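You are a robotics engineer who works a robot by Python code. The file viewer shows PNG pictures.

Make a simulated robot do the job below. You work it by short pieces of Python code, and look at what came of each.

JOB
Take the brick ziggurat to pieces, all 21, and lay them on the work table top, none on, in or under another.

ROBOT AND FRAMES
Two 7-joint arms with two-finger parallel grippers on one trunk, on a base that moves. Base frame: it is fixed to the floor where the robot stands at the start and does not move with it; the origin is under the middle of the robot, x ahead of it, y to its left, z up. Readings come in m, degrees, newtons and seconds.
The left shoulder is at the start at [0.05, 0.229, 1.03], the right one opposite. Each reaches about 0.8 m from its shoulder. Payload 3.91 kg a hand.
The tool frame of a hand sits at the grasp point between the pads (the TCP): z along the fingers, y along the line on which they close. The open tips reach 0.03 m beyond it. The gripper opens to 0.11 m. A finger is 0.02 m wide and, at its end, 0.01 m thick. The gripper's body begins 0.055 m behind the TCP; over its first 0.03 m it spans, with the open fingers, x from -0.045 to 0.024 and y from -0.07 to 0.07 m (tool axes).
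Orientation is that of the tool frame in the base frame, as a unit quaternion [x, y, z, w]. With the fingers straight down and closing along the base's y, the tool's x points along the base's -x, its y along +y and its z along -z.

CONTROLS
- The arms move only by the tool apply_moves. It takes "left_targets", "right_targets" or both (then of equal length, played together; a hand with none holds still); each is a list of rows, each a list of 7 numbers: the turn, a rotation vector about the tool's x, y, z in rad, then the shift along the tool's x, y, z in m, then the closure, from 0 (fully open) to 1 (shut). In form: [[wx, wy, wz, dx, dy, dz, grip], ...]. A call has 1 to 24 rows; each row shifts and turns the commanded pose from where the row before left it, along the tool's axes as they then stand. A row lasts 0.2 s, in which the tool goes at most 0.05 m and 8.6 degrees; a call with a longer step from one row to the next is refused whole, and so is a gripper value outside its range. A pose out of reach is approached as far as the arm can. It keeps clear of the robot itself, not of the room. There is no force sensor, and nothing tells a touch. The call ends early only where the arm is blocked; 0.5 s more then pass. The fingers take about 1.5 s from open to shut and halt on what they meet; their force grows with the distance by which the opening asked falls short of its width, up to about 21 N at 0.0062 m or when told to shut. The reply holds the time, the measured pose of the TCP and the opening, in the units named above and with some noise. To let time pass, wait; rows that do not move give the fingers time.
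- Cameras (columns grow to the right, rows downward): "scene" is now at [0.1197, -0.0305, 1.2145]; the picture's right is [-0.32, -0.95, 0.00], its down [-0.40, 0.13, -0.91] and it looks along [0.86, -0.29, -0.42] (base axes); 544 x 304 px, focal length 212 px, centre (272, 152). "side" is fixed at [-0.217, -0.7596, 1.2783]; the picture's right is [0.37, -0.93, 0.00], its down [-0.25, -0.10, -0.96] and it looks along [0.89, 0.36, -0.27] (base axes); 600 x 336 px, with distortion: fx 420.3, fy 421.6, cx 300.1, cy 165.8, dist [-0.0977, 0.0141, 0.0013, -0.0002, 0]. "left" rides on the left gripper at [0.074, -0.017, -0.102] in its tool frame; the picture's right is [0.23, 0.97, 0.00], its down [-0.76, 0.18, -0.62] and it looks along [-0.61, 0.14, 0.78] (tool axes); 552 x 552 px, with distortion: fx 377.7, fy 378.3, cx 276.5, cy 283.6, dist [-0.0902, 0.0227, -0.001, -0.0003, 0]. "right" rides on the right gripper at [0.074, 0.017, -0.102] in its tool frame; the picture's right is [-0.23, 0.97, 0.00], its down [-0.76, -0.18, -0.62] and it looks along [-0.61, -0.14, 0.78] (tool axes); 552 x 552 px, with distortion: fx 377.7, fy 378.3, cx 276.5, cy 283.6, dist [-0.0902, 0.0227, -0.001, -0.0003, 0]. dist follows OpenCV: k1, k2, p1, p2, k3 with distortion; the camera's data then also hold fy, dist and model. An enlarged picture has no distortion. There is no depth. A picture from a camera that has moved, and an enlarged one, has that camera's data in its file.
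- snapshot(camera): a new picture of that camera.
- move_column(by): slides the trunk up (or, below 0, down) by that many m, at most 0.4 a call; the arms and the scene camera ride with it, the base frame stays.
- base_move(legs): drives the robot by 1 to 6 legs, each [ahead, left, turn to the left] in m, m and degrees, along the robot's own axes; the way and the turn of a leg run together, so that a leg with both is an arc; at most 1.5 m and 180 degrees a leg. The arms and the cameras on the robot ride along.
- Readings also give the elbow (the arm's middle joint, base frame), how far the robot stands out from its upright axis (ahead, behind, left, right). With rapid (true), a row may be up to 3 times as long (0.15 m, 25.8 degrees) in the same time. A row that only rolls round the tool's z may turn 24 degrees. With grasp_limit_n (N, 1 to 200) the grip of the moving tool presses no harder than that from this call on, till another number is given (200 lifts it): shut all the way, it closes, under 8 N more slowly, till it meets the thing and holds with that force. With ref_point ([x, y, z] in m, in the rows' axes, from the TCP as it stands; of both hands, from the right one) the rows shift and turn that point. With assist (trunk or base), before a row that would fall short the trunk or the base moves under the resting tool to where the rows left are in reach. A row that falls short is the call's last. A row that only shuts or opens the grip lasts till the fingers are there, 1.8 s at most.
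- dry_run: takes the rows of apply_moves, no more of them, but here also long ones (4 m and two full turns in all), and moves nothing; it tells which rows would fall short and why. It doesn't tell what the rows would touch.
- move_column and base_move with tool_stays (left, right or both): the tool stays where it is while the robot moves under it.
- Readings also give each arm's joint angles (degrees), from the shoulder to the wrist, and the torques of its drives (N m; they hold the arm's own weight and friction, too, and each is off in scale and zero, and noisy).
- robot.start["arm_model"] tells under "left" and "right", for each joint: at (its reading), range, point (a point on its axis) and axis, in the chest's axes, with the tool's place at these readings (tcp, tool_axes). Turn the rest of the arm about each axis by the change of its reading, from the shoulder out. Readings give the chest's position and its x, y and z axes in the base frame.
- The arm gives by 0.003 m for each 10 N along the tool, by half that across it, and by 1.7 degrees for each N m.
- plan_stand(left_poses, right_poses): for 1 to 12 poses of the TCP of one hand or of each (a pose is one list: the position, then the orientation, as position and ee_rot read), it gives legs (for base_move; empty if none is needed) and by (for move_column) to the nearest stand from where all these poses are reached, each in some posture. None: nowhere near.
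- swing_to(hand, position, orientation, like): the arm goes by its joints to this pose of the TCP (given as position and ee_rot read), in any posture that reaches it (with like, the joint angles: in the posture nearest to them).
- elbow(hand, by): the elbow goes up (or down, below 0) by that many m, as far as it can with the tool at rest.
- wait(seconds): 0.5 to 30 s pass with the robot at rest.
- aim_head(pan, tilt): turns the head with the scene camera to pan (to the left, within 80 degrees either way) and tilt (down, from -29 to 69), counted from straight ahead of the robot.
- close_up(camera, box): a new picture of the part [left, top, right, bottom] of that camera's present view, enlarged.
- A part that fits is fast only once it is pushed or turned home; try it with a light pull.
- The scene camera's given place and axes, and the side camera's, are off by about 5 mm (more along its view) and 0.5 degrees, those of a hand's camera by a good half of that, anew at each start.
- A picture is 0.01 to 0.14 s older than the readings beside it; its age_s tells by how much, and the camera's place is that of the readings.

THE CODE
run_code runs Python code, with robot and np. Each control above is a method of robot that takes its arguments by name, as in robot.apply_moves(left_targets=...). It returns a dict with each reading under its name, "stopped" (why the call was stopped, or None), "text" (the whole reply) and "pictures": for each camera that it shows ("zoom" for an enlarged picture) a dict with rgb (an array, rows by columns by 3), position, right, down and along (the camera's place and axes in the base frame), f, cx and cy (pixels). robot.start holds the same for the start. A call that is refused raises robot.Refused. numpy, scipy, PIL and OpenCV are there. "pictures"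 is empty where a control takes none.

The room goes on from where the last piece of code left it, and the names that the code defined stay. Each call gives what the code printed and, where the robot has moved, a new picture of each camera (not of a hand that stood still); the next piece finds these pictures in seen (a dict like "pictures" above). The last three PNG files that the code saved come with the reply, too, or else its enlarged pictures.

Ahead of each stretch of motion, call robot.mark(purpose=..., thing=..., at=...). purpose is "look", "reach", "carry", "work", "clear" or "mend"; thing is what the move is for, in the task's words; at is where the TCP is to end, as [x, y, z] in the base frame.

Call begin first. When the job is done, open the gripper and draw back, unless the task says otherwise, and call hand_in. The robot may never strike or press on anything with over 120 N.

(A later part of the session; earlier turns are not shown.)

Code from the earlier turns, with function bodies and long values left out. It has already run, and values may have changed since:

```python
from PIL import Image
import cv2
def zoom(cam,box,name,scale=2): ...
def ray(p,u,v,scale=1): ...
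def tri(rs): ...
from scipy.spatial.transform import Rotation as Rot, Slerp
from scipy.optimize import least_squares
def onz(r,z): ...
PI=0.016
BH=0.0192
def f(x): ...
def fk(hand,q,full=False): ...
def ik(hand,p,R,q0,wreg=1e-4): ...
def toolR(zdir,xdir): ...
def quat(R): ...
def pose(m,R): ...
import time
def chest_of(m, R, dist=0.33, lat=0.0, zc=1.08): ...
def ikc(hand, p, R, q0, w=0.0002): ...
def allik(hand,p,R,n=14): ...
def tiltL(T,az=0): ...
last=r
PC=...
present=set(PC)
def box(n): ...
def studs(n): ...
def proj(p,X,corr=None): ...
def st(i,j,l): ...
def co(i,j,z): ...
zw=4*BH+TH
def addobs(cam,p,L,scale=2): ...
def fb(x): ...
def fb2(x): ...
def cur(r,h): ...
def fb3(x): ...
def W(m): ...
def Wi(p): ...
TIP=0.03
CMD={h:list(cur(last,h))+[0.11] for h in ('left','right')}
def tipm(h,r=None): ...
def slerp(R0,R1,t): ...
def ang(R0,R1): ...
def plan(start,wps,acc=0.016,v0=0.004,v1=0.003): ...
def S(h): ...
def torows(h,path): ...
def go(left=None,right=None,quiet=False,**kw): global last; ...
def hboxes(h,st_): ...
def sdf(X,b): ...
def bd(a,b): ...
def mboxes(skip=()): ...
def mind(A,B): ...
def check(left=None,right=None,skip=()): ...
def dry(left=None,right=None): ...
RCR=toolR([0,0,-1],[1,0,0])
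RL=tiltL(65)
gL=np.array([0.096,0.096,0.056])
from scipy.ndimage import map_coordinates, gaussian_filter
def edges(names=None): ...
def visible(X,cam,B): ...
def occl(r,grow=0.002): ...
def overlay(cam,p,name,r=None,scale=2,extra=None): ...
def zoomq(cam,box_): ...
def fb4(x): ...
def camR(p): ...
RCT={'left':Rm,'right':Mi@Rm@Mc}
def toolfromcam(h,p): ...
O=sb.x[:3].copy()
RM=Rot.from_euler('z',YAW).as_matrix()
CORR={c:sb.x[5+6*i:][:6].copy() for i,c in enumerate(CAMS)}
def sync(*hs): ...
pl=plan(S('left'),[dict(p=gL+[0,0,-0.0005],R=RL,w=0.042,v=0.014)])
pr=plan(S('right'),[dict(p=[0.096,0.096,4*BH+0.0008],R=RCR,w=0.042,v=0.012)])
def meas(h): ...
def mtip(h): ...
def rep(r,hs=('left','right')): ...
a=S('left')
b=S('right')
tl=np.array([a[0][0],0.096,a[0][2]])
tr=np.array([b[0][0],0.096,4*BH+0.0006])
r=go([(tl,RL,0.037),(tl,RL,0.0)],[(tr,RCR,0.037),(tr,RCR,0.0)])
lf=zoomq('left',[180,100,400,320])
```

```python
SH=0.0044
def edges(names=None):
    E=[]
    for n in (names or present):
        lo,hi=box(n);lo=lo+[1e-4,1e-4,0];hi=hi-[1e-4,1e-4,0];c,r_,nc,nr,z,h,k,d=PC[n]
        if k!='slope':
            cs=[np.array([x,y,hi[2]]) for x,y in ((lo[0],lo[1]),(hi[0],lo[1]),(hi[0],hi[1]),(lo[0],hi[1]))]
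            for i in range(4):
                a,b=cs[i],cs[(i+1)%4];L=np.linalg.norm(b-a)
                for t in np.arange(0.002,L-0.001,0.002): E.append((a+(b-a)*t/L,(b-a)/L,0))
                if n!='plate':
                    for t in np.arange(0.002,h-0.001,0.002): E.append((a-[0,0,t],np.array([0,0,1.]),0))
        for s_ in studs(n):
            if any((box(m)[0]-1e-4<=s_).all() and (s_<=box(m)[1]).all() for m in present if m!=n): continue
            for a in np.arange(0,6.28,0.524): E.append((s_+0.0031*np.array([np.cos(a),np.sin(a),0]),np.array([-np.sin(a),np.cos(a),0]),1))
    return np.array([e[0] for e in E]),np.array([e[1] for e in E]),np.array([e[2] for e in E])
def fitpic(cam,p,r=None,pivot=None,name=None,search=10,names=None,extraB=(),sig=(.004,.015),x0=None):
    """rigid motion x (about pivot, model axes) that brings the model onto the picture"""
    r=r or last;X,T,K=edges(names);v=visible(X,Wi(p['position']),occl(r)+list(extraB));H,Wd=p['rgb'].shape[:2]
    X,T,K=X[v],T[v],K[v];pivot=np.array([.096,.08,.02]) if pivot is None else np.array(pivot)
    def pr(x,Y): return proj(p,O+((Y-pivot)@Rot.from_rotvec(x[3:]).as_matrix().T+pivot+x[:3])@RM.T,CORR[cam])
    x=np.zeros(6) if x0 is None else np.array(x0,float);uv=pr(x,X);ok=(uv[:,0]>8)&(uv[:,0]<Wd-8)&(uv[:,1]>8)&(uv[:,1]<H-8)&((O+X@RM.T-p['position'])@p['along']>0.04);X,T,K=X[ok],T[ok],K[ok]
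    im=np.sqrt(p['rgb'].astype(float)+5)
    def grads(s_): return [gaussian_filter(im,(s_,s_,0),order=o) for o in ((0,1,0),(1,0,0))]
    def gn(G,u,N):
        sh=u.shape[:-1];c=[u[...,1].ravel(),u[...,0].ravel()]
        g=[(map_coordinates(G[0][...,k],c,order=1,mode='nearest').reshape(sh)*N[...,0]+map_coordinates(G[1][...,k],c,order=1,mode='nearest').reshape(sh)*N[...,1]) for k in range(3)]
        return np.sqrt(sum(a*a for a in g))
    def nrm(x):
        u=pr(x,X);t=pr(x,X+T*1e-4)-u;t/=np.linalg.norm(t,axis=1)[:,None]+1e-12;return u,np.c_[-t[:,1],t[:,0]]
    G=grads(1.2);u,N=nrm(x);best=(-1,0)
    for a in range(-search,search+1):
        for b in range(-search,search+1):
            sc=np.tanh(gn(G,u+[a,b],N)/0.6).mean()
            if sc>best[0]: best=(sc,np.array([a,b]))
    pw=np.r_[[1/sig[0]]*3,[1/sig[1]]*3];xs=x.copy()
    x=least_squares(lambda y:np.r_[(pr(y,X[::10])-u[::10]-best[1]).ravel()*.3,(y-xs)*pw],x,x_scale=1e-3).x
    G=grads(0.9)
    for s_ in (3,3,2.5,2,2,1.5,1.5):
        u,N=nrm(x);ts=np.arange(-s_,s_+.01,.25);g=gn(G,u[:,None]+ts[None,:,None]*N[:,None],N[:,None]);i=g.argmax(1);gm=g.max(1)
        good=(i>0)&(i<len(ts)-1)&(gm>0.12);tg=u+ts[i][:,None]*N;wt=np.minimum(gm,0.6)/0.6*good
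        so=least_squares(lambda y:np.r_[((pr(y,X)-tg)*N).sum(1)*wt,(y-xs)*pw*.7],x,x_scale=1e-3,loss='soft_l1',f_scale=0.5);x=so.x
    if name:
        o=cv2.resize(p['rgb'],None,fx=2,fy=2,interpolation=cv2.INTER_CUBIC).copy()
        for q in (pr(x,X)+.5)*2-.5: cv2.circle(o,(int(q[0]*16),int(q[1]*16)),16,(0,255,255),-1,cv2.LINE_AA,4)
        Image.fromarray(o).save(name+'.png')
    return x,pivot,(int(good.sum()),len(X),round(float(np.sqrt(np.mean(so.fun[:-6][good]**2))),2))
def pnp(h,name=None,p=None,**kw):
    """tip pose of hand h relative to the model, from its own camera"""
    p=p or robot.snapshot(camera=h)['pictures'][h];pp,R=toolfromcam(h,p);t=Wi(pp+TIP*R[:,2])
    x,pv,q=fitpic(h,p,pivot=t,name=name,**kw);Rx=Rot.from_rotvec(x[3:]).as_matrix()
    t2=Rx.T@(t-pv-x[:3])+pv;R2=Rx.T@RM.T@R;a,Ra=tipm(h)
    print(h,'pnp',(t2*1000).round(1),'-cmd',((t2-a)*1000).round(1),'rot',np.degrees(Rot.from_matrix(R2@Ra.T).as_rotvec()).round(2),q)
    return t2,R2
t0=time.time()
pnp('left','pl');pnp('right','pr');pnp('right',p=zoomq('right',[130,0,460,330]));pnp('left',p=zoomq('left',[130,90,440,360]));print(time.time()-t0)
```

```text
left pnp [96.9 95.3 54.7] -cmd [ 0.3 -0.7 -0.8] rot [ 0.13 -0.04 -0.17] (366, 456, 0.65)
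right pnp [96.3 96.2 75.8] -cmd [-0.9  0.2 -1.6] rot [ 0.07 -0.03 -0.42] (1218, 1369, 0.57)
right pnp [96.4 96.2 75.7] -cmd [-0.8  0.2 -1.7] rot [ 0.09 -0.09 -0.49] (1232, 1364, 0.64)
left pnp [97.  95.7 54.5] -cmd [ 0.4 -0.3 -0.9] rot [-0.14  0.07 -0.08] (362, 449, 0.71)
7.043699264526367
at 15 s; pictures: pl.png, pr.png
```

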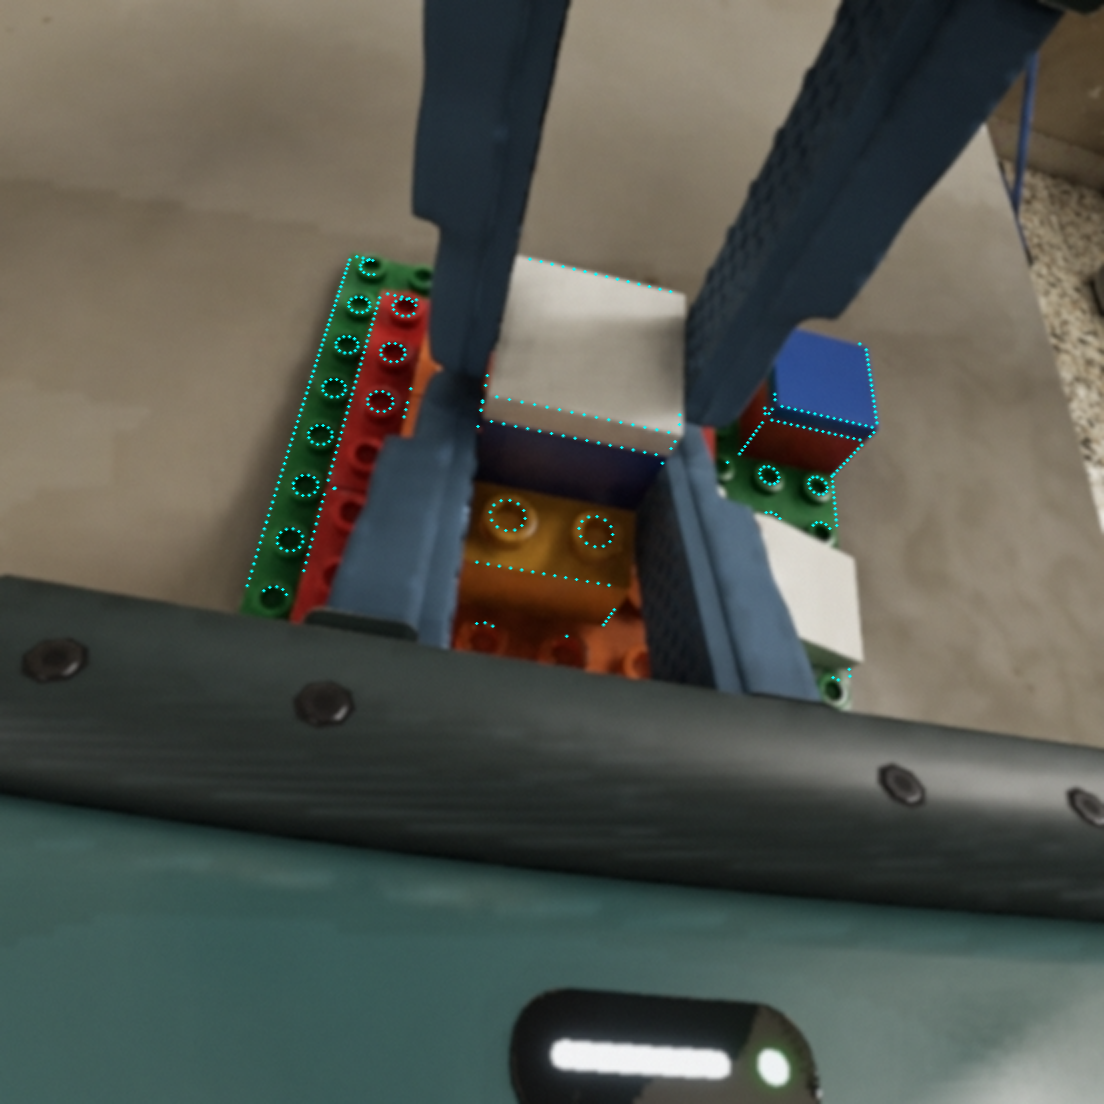

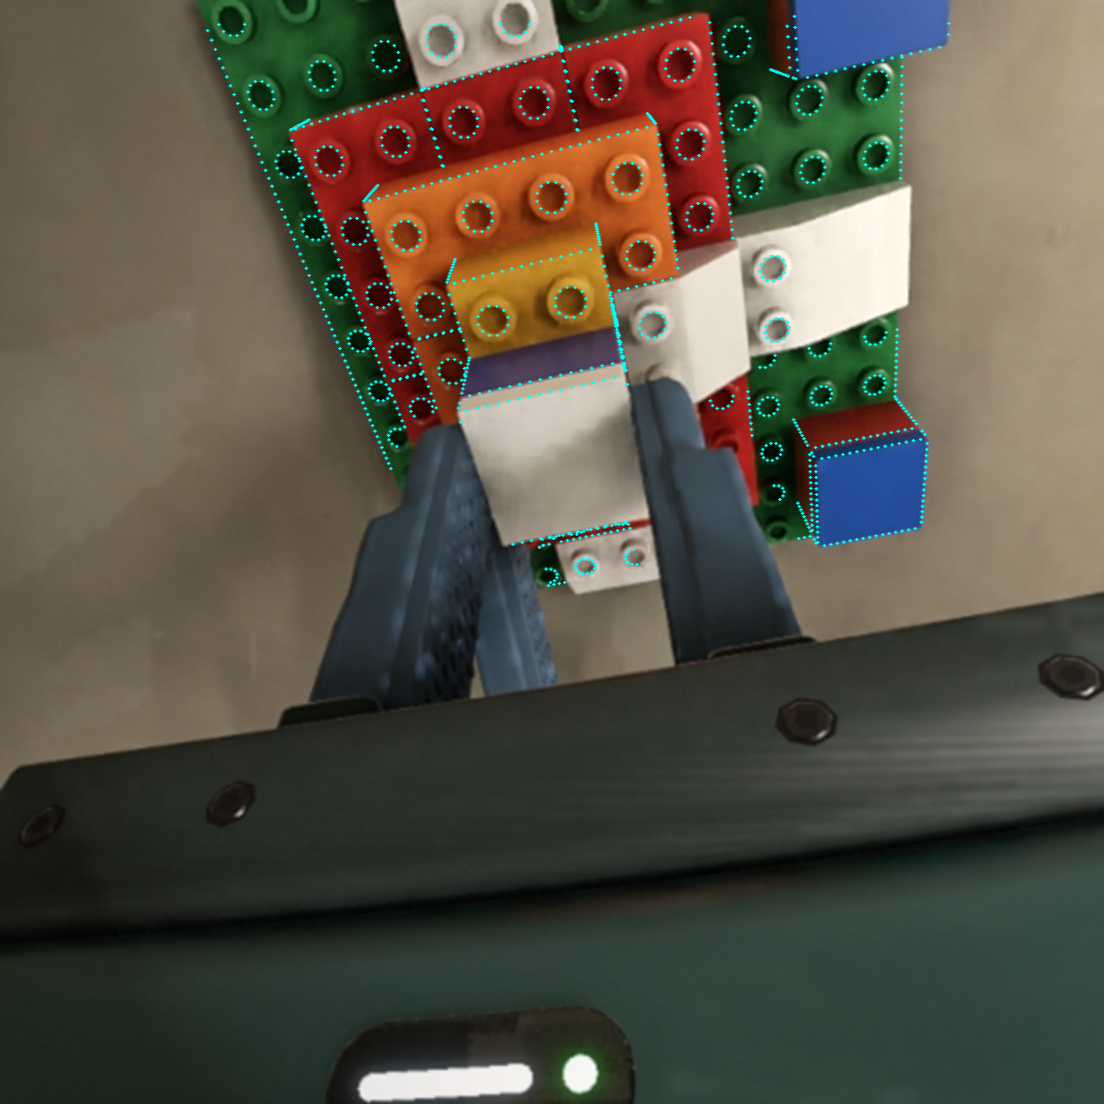

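```python
cl=zoomq('left',[200,120,380,300]);cd=zoomq('side',[232,165,298,205]);cr=zoomq('right',[195,150,365,320])
def sv(p,n,sc=2): Image.fromarray(cv2.resize(p['rgb'],None,fx=sc,fy=sc,interpolation=cv2.INTER_CUBIC)).save(n+'.png')
def sv2(p,n,sc=2):
    im=(255*(p['rgb']/255.)**0.6).astype(np.uint8);Image.fromarray(cv2.resize(im,None,fx=sc,fy=sc,interpolation=cv2.INTER_CUBIC)).save(n+'.png')
sv2(cl,'cl');sv2(cd,'cd');sv2(cr,'cr')
```

```text
at 15 s; pictures: cl.png, cd.png, cr.png
```

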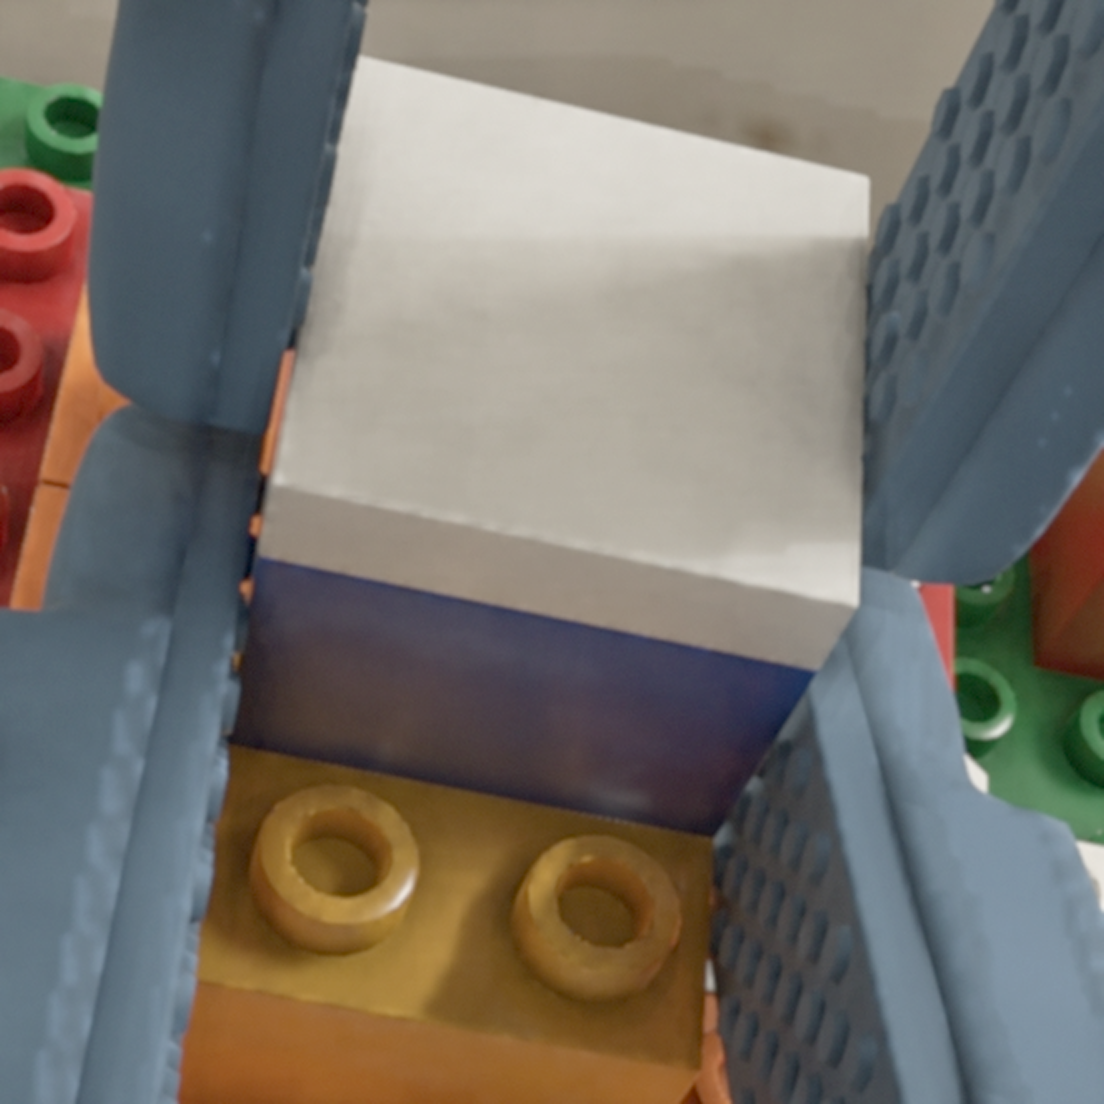

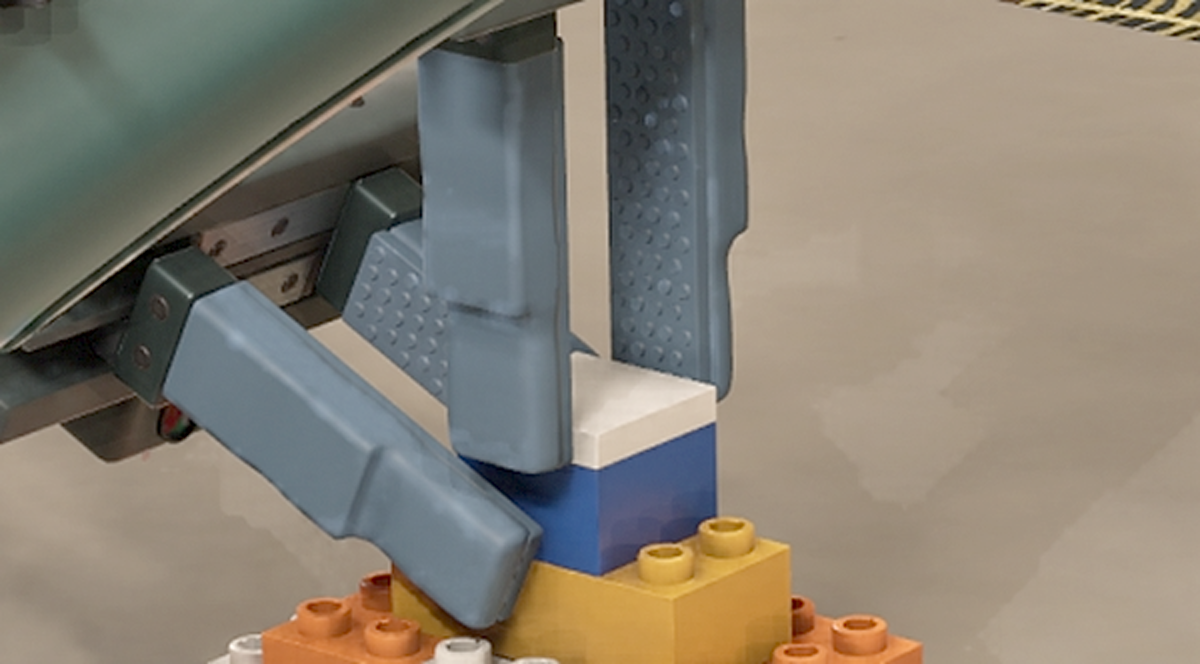

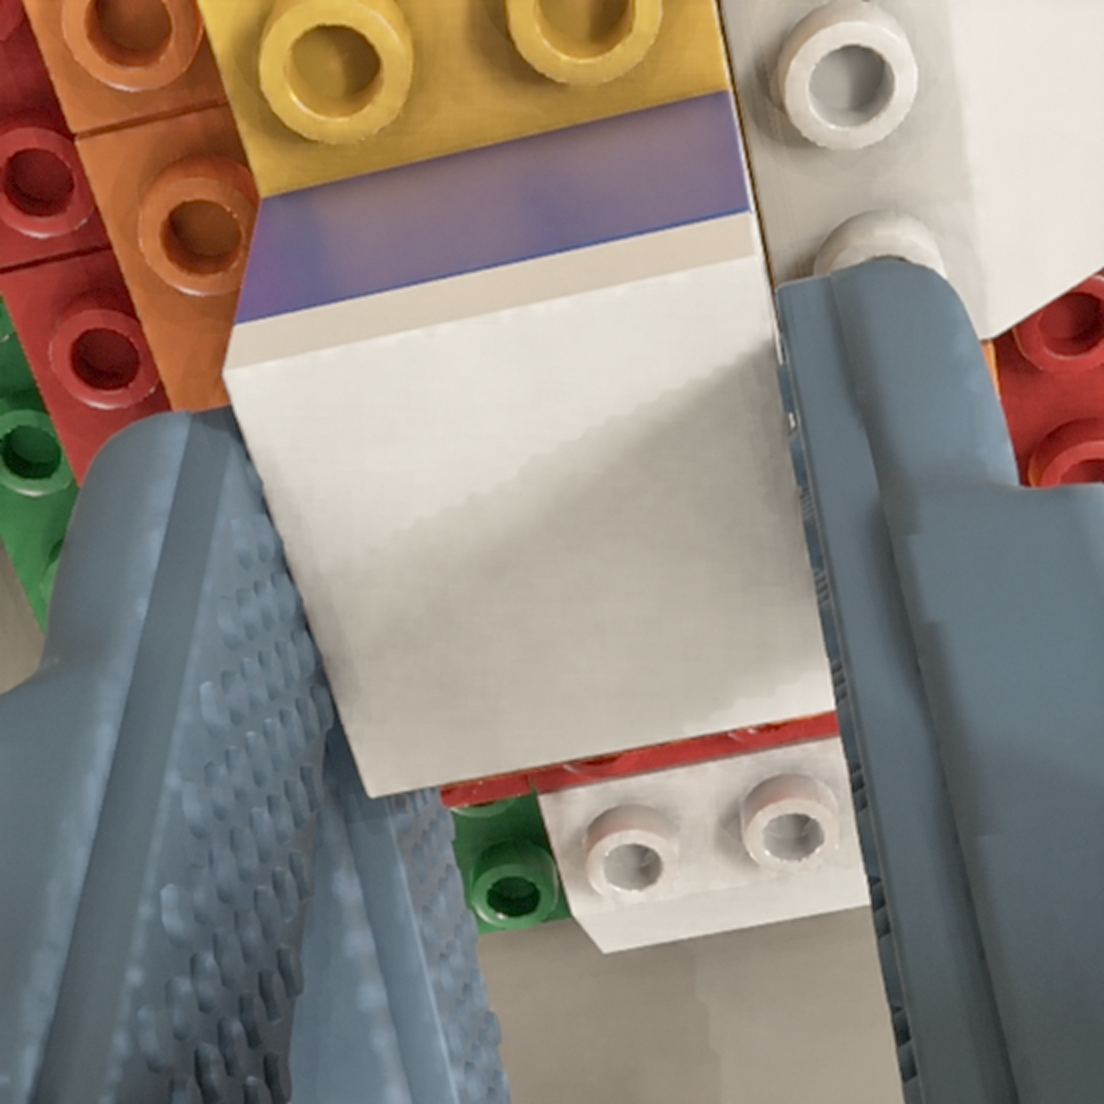

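```python
def mray(cam,p,u,v,fit=None,scale=2):
    u=(u+.5)/scale-.5;v=(v+.5)/scale-.5
    if p.get('dist') is not None:
        K=np.array([[p['f'],0,p['cx']],[0,p.get('fy',p['f']),p['cy']],[0,0,1]]);x,y=cv2.undistortPoints(np.array([[[u,v]]],float),K,np.array(p['dist'],float))[0,0]
    else: x=(u-p['cx'])/p['f'];y=(v-p['cy'])/p['f']
    c=CORR[cam];Rc=camR(p);o=Wi(np.array(p['position'])+Rc@c[:3]);d=RM.T@Rc@Rot.from_rotvec(c[3:]).as_matrix()@np.array([x,y,1.]);d/=np.linalg.norm(d)
    if fit is not None:
        x_,pv=fit[:2];Rx=Rot.from_rotvec(x_[3:]).as_matrix();o=Rx.T@(o-pv-x_[:3])+pv;d=Rx.T@d
    return o,d
def pnp_pts(cam,p,L,scale=2,sig=(.003,.005)):
    M=np.array([m for m,_ in L],float);uv=(np.array([x for _,x in L],float)+.5)/scale-.5;pv=M.mean(0)
    f=lambda x:np.r_[(proj(p,O+((M-pv)@Rot.from_rotvec(x[3:]).as_matrix().T+pv+x[:3])@RM.T,CORR[cam])-uv).ravel(),x[:3]/sig[0],x[3:]/sig[1]]
    s=least_squares(f,np.zeros(6),x_scale=1e-3);return s.x,pv,np.abs(s.fun[:-6]).max().round(1)
e=0.0001/PI
fd=pnp_pts('side',cd,[(co(7-e,5+e,4*BH),(597,468)),(co(7-e,5+e,zw),(597,433)),(co(7-e,7-e,zw),(716,386)),(co(7-e,7-e,4*BH),(716,422)),(co(7-e,5+e,3*BH),(599,575)),(co(8-e,5+e,3*BH),(673,596)),(co(8-e,7-e,3*BH),(790,545))])
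fr=fitpic('right',zoomq('right',[130,0,460,330]));fl=fitpic('left',zoomq('left',[130,90,440,360]));print(fd,fr,fl)
print(tri([mray('side',cd,572,461,fd),mray('right',cr,779,288,fr)]))
o,d=mray('side',cd,572,461,fd);print(o+d*(0.079-o[1])/d[1])
o,d=mray('left',cl,262,434,fl);print(o+d*(0.0867-o[0])/d[0])
o,d=mray('side',cd,543,528,fd);print('left upper corner',o+d*(0.079-o[1])/d[1], 'pnp says',np.array([.097,.096,.0546])+.01*RL[:,0])
```

```text
(array([-0.00121735,  0.00117678,  0.00049671, -0.00448416,  0.00014193,
        0.0022445 ]), array([0.11647143, 0.09372857, 0.0704    ]), np.float64(1.1)) (array([-0.00021463, -0.00029142,  0.00178648, -0.00194854,  0.00026928,
        0.00956077]), array([0.096, 0.08 , 0.02 ]), (1234, 1364, 0.63)) (array([-0.00165988,  0.00039185,  0.00044558, -0.00227781, -0.00052214,
        0.0105395 ]), array([0.096, 0.08 , 0.02 ]), (361, 449, 0.71))
(array([0.10678483, 0.07956645, 0.07746129]), [np.float64(0.00011053229059798013), np.float64(0.00011053229059797024)])
[0.10741896 0.079      0.07771267]
[0.0867     0.11251775 0.0788735 ]
left upper corner [0.1005382  0.079      0.06421528] pnp says [0.10122618 0.096      0.06366308]
at 15 s; pictures: 067_zoom.png, 068_zoom.png
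```

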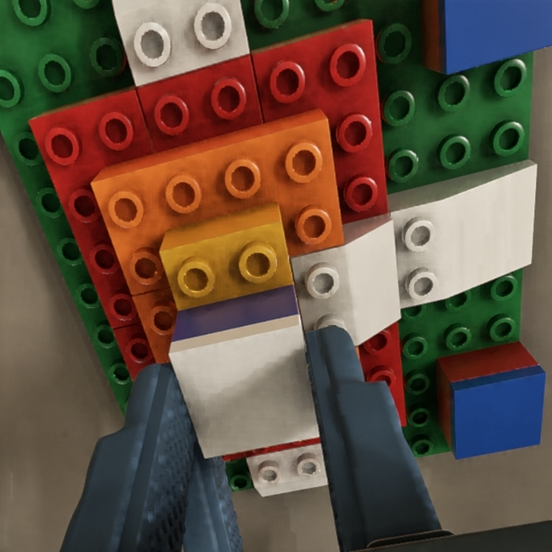

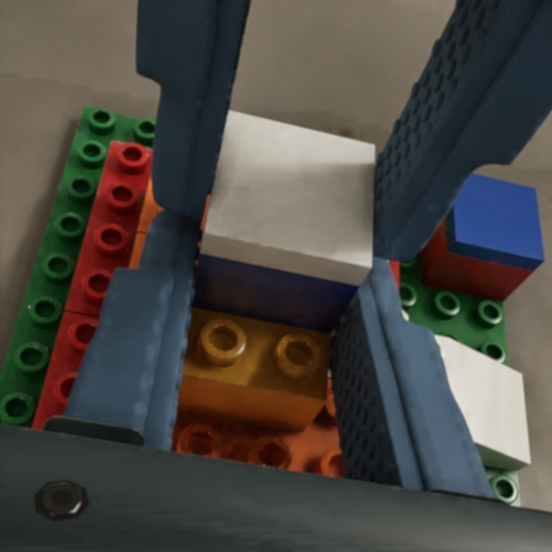

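```python
CORR['right'][:3]+=RCT['right'].T@np.array([-0.0005,0,0.0013])
def rep(r,hs=('left','right')):
    for h in hs:
        a,Ra=tipm(h);b,Rb=tipm(h,r)
        print(h,'cmd',(a*1000).round(1),'read-cmd',((b-a)*1000).round(1),'rot',np.degrees(Rot.from_matrix(Rb@Ra.T).as_rotvec()).round(2),'w',round(r[h+'_width']*1000,1),'tq',r[h+'_joint torques'])
def force(h,r,r0):
    # wrench estimate from torque change (rough)
    q=r[h+'_joint angles'];P_,Rt,pts_,ax=fk(h,q,True);tp=P_+TIP*Rt[:,2]
    J=np.array([np.cross(a,tp-p) for a,p in zip(ax,pts_)]);dt=np.array(r[h+'_joint torques'])-np.array(r0[h+'_joint torques'])
    F=np.linalg.lstsq(J,dt,rcond=None)[0];return (RM.T@np.array(r['chest axes']).T@F).round(1)
r0=last
robot.mark(purpose="work",thing="white top tile of the ziggurat",at=list(W(tr+[0,0,.04])))
r=go(right=[(tr+[0,0,.002],RCR,0.0),(tr+[0,0,.004],RCR,0.0)])
print(force('right',r,r0),force('left',r,r0))
pnp('right');pnp('left')
sv2(zoomq('side',[215,160,315,240]),'cd')
```

```text
t 15.5 rows 2
left cmd [96.6 96.  55.4] read-cmd [-0.2  1.6 -0.3] rot [-0.23  0.06  0.41] w 31.4 tq [12.97, -0.62, 6.26, 3.47, 0.72, 0.28, 0.11]
right cmd [97.3 96.  81.4] read-cmd [-0.4  0.2 -4.6] rot [-0.07 -0.09  0.04] w 31.1 tq [17.7, 2.07, 5.6, -3.42, -0.6, 0.39, 0.0]
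[-0.2 -1.5  5.3] [ 1.5  2.2 -1.2]
right pnp [96.8 96.2 77.1] -cmd [-0.5  0.2 -4.3] rot [ 0.05 -0.06 -0.42] (1246, 1387, 0.58)
left pnp [96.9 95.4 54.7] -cmd [ 0.3 -0.6 -0.7] rot [ 0.13 -0.   -0.2 ] (335, 424, 0.61)
at 16 s; pictures: scene, side, cd.png
```

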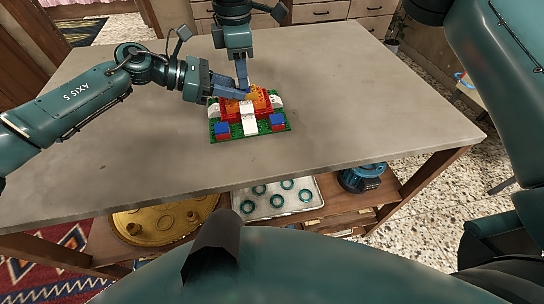

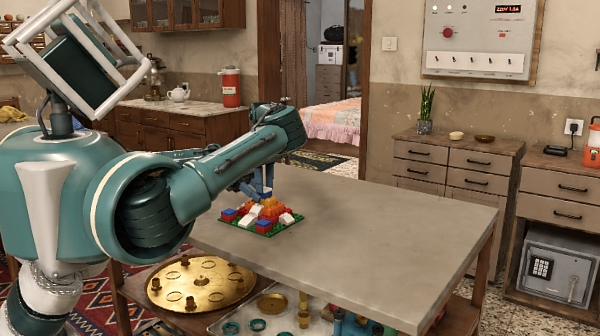

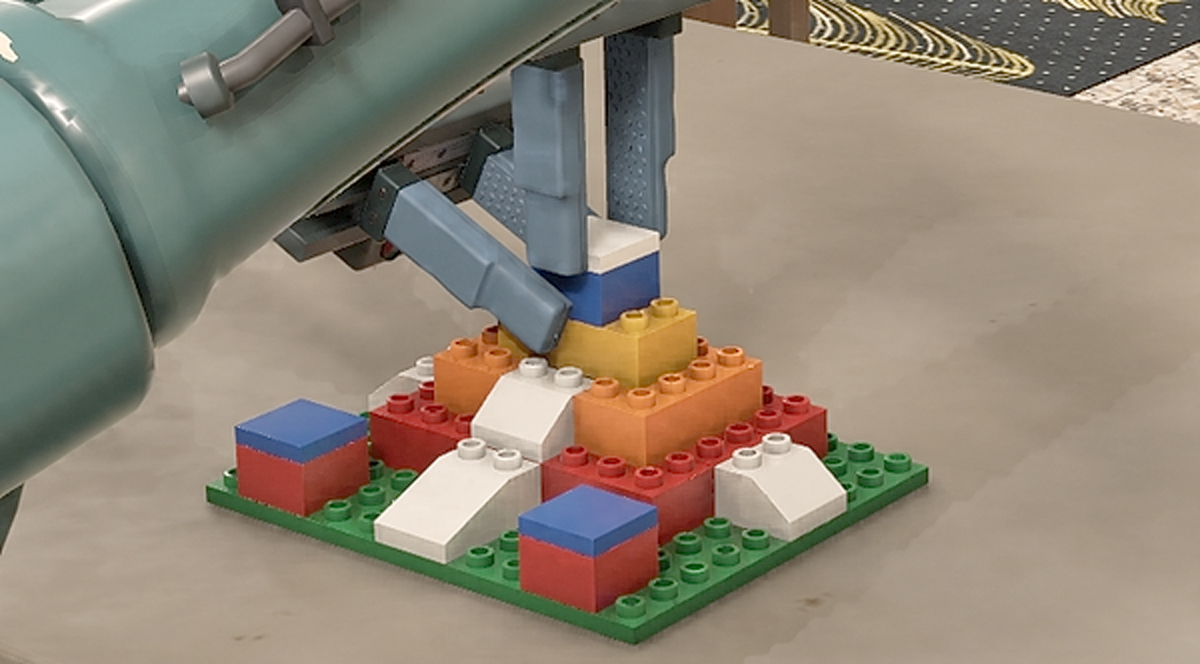

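```python
sideA=zoomq('side',[215,160,315,240])
r=go(right=[(tr+[0,0,.006],RCR,0.0),(tr+[0,0,.008],RCR,0.0)])
print(force('right',r,r0),force('left',r,r0))
pnp('right');pnp('left')
sideB=zoomq('side',[215,160,315,240]);sv2(sideB,'cd')
def shift(a,b,roi):
    x0,y0,x1,y1=roi;g=lambda p:cv2.cvtColor(p['rgb'],cv2.COLOR_RGB2GRAY).astype(np.float32)[y0:y1,x0:x1]
    w=np.eye(2,3,dtype=np.float32);cc,w=cv2.findTransformECC(g(a),g(b),w,cv2.MOTION_TRANSLATION,(3,100,1e-6),None,3);return w[:,2].round(2)
print([shift(sideA,sideB,roi) for roi in ((95,190,190,270),(250,230,340,328),(380,200,475,280))])
```

```text
t 16.2 rows 2
left cmd [96.6 96.  55.4] read-cmd [-1.1  0.1  2.2] rot [-0.13 -0.22  0.45] w 31.4 tq [11.42, 0.19, 4.26, 3.18, 0.17, 0.47, -0.03]
right cmd [97.3 96.  85.4] read-cmd [-1.2  0.7 -6.6] rot [-0.12 -0.34 -0.12] w 31.1 tq [19.88, 2.06, 6.78, -3.48, -0.33, 0.48, 0.02]
[-0.5 -2.4  9.8] [ 0.5  1.7 -4.7]
right pnp [96.8 96.1 77.2] -cmd [-0.4  0.1 -8.2] rot [ 0.04  0.04 -0.46] (1230, 1389, 0.57)
left pnp [96.8 95.3 54.7] -cmd [ 0.2 -0.7 -0.7] rot [ 0.16 -0.03 -0.18] (354, 442, 0.63)
[array([-0.05, -2.51], dtype=float32), array([-0.3 , -2.81], dtype=float32), array([ 0.42, -3.47], dtype=float32)]
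at 16 s; pictures: scene, side, cd.png
```

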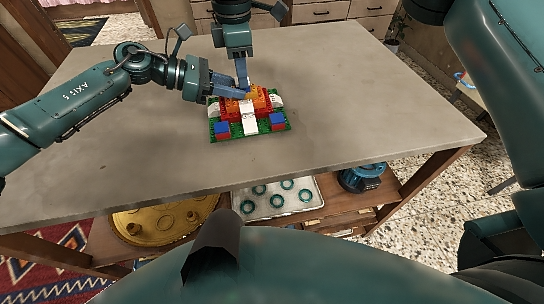

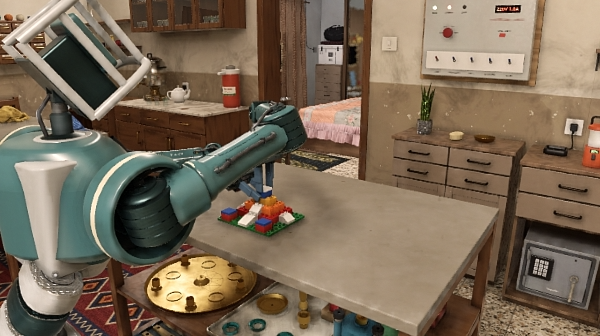

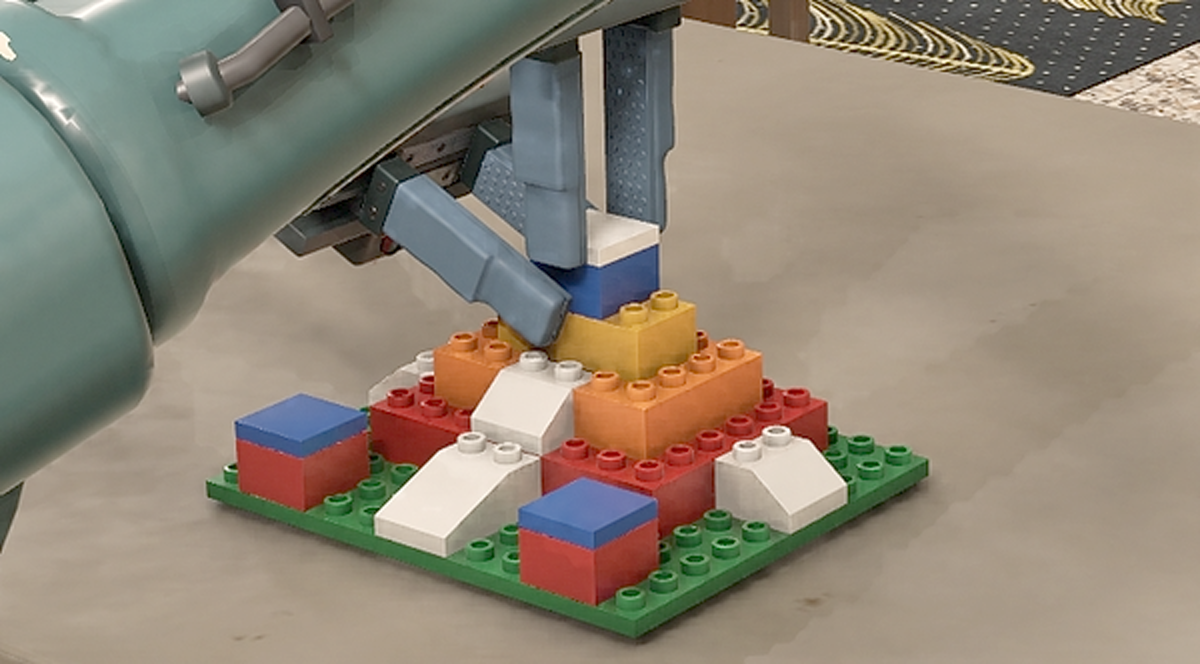

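```python
def rotabout(st_,piv,axis,deg,lift=(0,0,0)):
    Q=Rot.from_rotvec(np.radians(deg)*np.array(axis,float)).as_matrix();piv=np.array(piv,float)
    return (Q@(st_[0]-piv)+piv+np.array(lift),Q@st_[1],st_[2])
s0=S('right');piv=s0[0]+[0,-0.016,-0.0005]
r=go(right=[rotabout(s0,piv,[1,0,0],d) for d in (1,2,3)])
print(force('right',r,r0),force('left',r,r0))
pnp('right');pnp('left')
sideC=zoomq('side',[215,160,315,240]);sv2(sideC,'cd');sv2(zoomq('left',[180,100,400,320]),'cl')
print([shift(sideA,sideC,roi) for roi in ((95,190,190,270),(250,230,340,328),(380,200,475,280))])
```

```text
t 17.3 rows 3
left cmd [96.6 96.  55.4] read-cmd [0.  2.3 1.9] rot [ 0.02 -0.34  0.55] w 31.4 tq [10.83, 0.05, 3.95, 2.94, 0.21, 0.87, -0.02]
right cmd [97.3 96.  86.2] read-cmd [-0.7  1.6 -5.2] rot [-0.44 -0.25  0.2 ] w 31.1 tq [20.18, 1.87, 6.64, -4.08, -0.78, 0.52, -0.03]
[-0.8 -1.   9.7] [ 0.6  1.4 -5.6]
right pnp [96.9 96.2 77.7] -cmd [-0.4  0.3 -8.5] rot [-0.35  0.37 -0.36] (1189, 1335, 0.6)
left pnp [96.6 95.5 54.8] -cmd [-0.  -0.5 -0.7] rot [ 0.09 -0.14 -0.16] (312, 421, 0.66)
[array([ 0.8 , -2.48], dtype=float32), array([ 0.53, -3.13], dtype=float32), array([ 1.34, -4.32], dtype=float32)]
at 17 s; pictures: scene, side, cd.png, cl.png
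```

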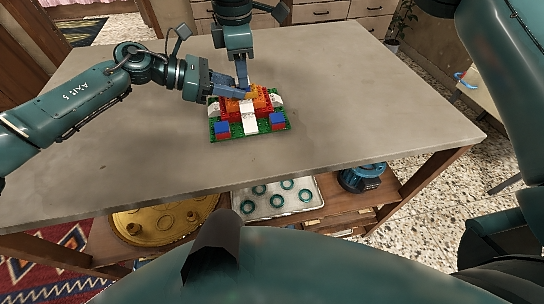

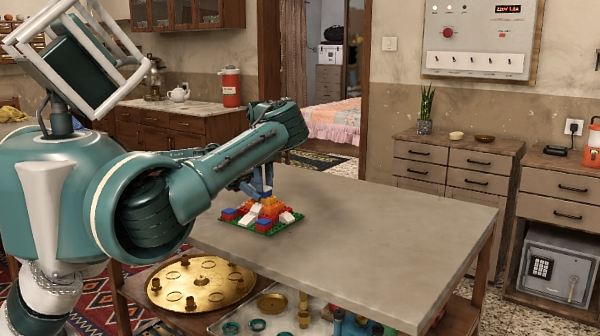

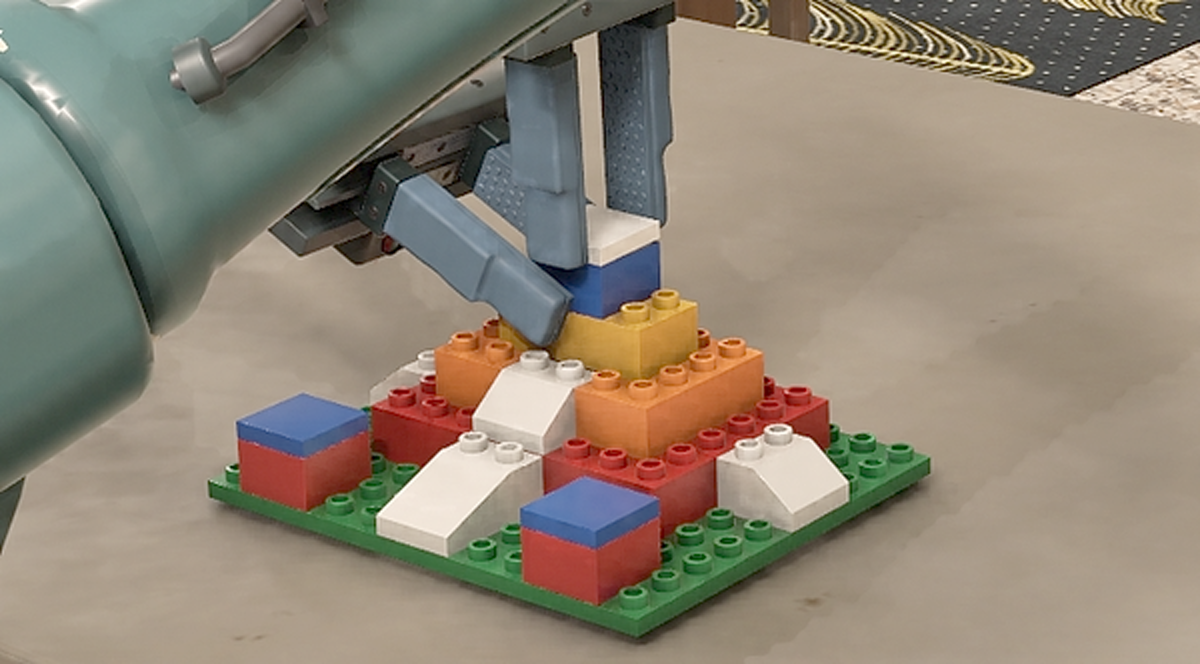

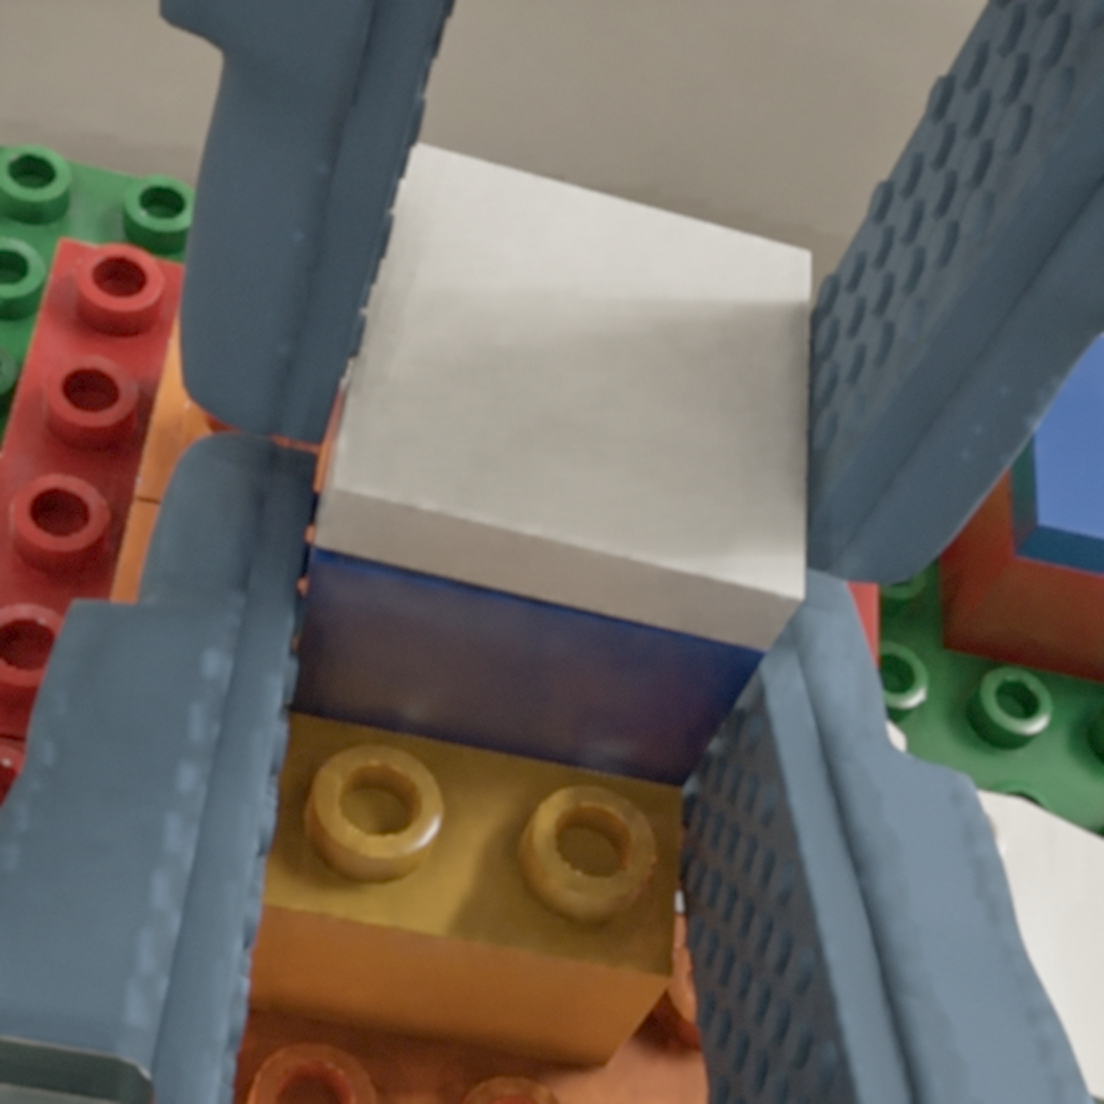

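```python
r=go(right=[rotabout(s0,piv,[1,0,0],d) for d in (4.7,6.4,8)])
print(force('right',r,r0),force('left',r,r0))
pnp('right',names=present-{'wtile'});pnp('left',names=present-{'wtile'})
sideC=zoomq('side',[215,160,315,240]);sv2(sideC,'cd');sv2(zoomq('left',[180,70,400,290]),'cl')
print([shift(sideA,sideC,roi) for roi in ((95,190,190,270),(250,230,340,328),(380,200,475,280))])
```

```text
t 18.5 rows 3
left cmd [96.6 96.  55.4] read-cmd [-0.1 -0.9 -0.5] rot [-0.27  0.17  0.3 ] w 31.4 tq [14.05, 0.0, 6.42, 2.83, 0.59, -0.18, 0.1]
right cmd [97.3 95.8 87.6] read-cmd [ 0.8  1.9 -0.1] rot [ 0.19 -0.11  0.09] w 31.1 tq [15.73, 1.75, 4.66, -2.15, -0.23, 0.18, -0.04]
[ 0.4 -4.3  1.9] [ 1.2  4.1 -0.6]
right pnp [96.4 98.9 87. ] -cmd [-0.9  3.1 -0.6] rot [ 0.51 -0.08 -0.19] (1127, 1277, 0.57)
left pnp [96.8 95.4 54.9] -cmd [ 0.2 -0.6 -0.5] rot [ 0.02  0.09 -0.16] (352, 438, 0.64)
[array([-1.31,  1.41], dtype=float32), array([-1.59,  1.66], dtype=float32), array([-1.25,  1.78], dtype=float32)]
at 18 s; pictures: scene, right, left, side, cd.png, cl.png
```

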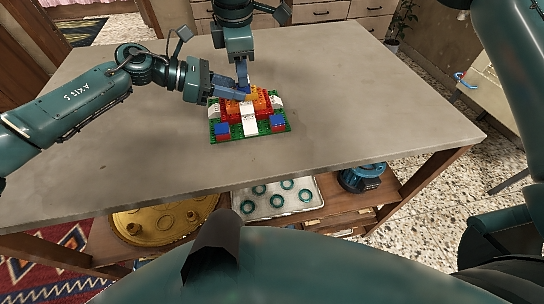

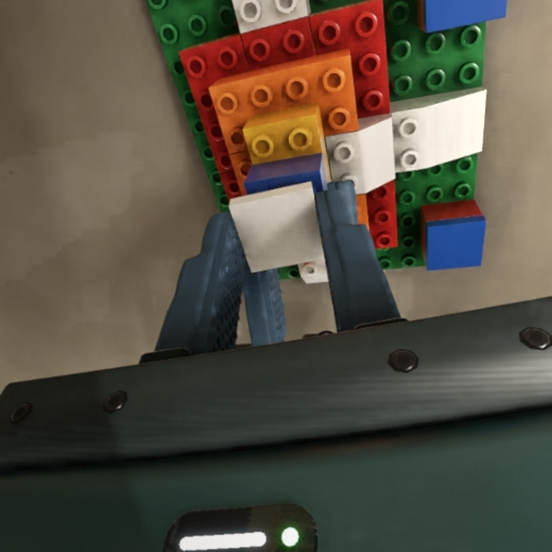

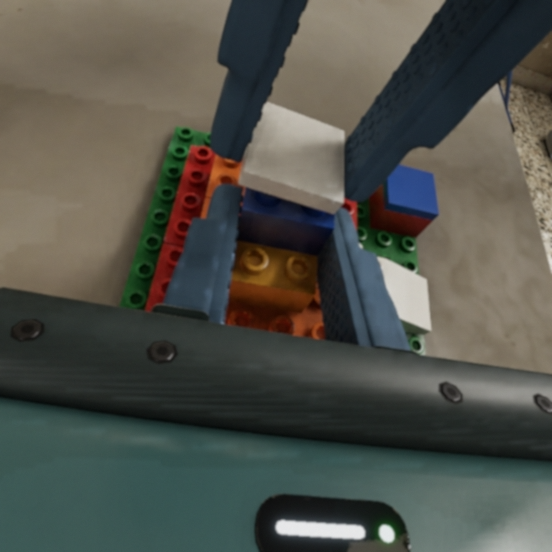

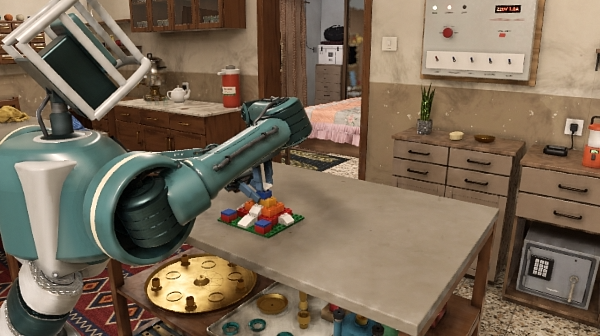

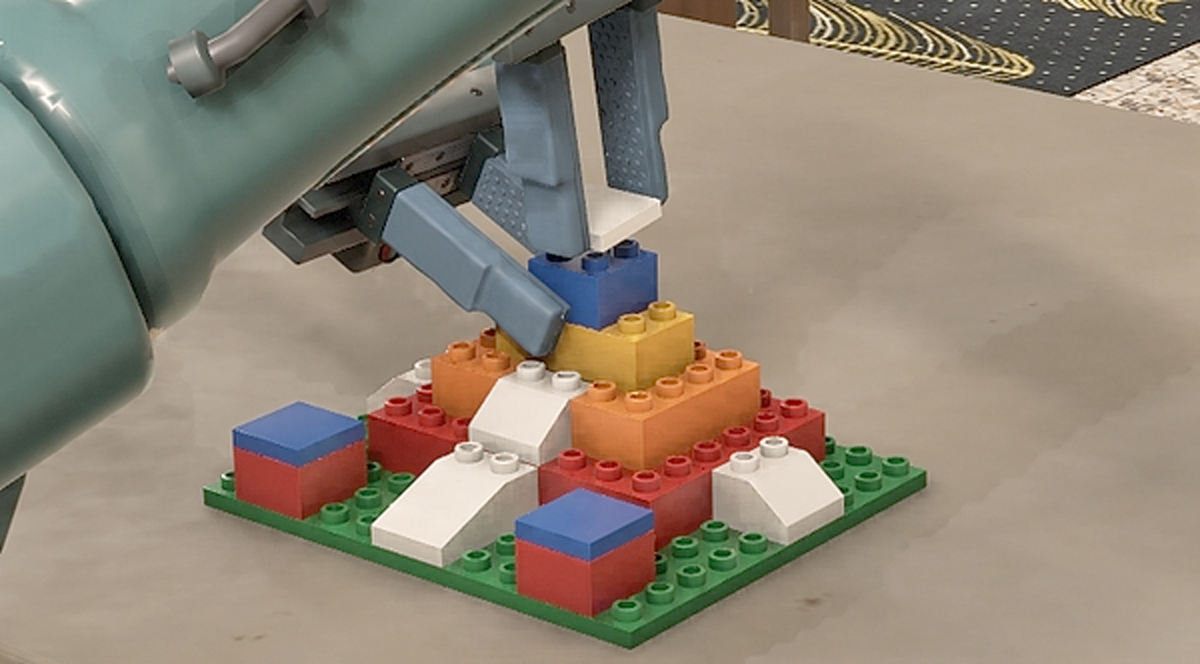

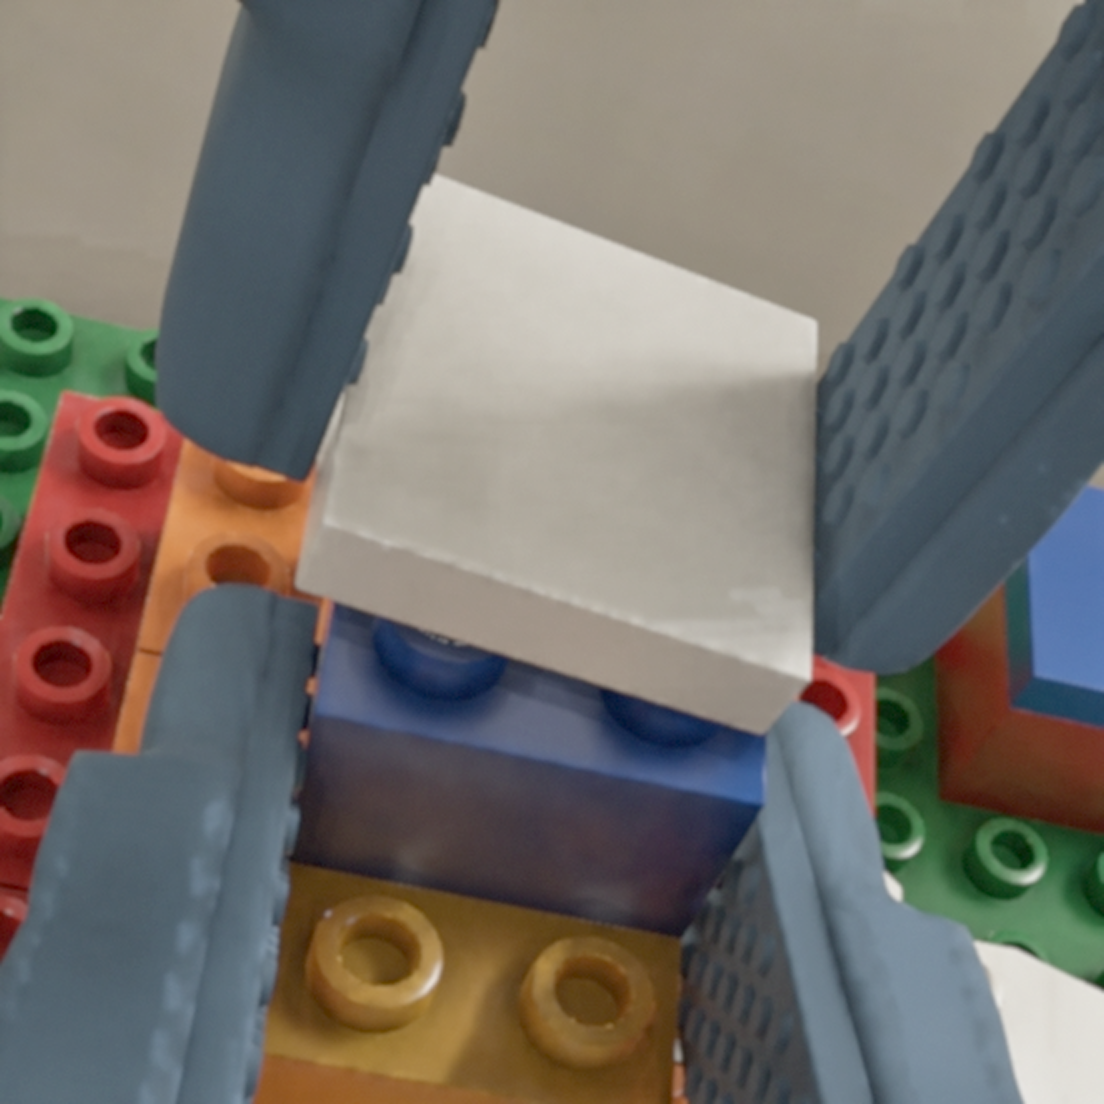

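```python
present.discard('wtile')
pz=zoomq('side',[240,212,300,242]);sv2(pz,'pz')
g=pz['rgb'].astype(float)
fs=fitpic('side',sideC,search=5,sig=(.003,.01));print(fs)
SLOT={'rFR':(.29,.165),'rMR':(.375,.165),'rBR':(.46,.165),'orR':(.335,.085),'orL':(.28,.085),'orM':(.395,.085),'slF':(.455,.085),
'yellow':(.295,.005),'wtile':(.37,.005),'blue':(.425,.005),'slU':(.485,.005),'tiR':(.275,-.055),'poR':(.33,-.055),'slR':(.385,-.055)}
```

```text
(array([ 8.03199967e-05, -1.68172665e-03,  6.70929194e-04, -1.79567313e-03,
        1.08372470e-03,  4.28237004e-03]), array([0.096, 0.08 , 0.02 ]), (1321, 1479, 0.5))
at 18 s; pictures: pz.png
```

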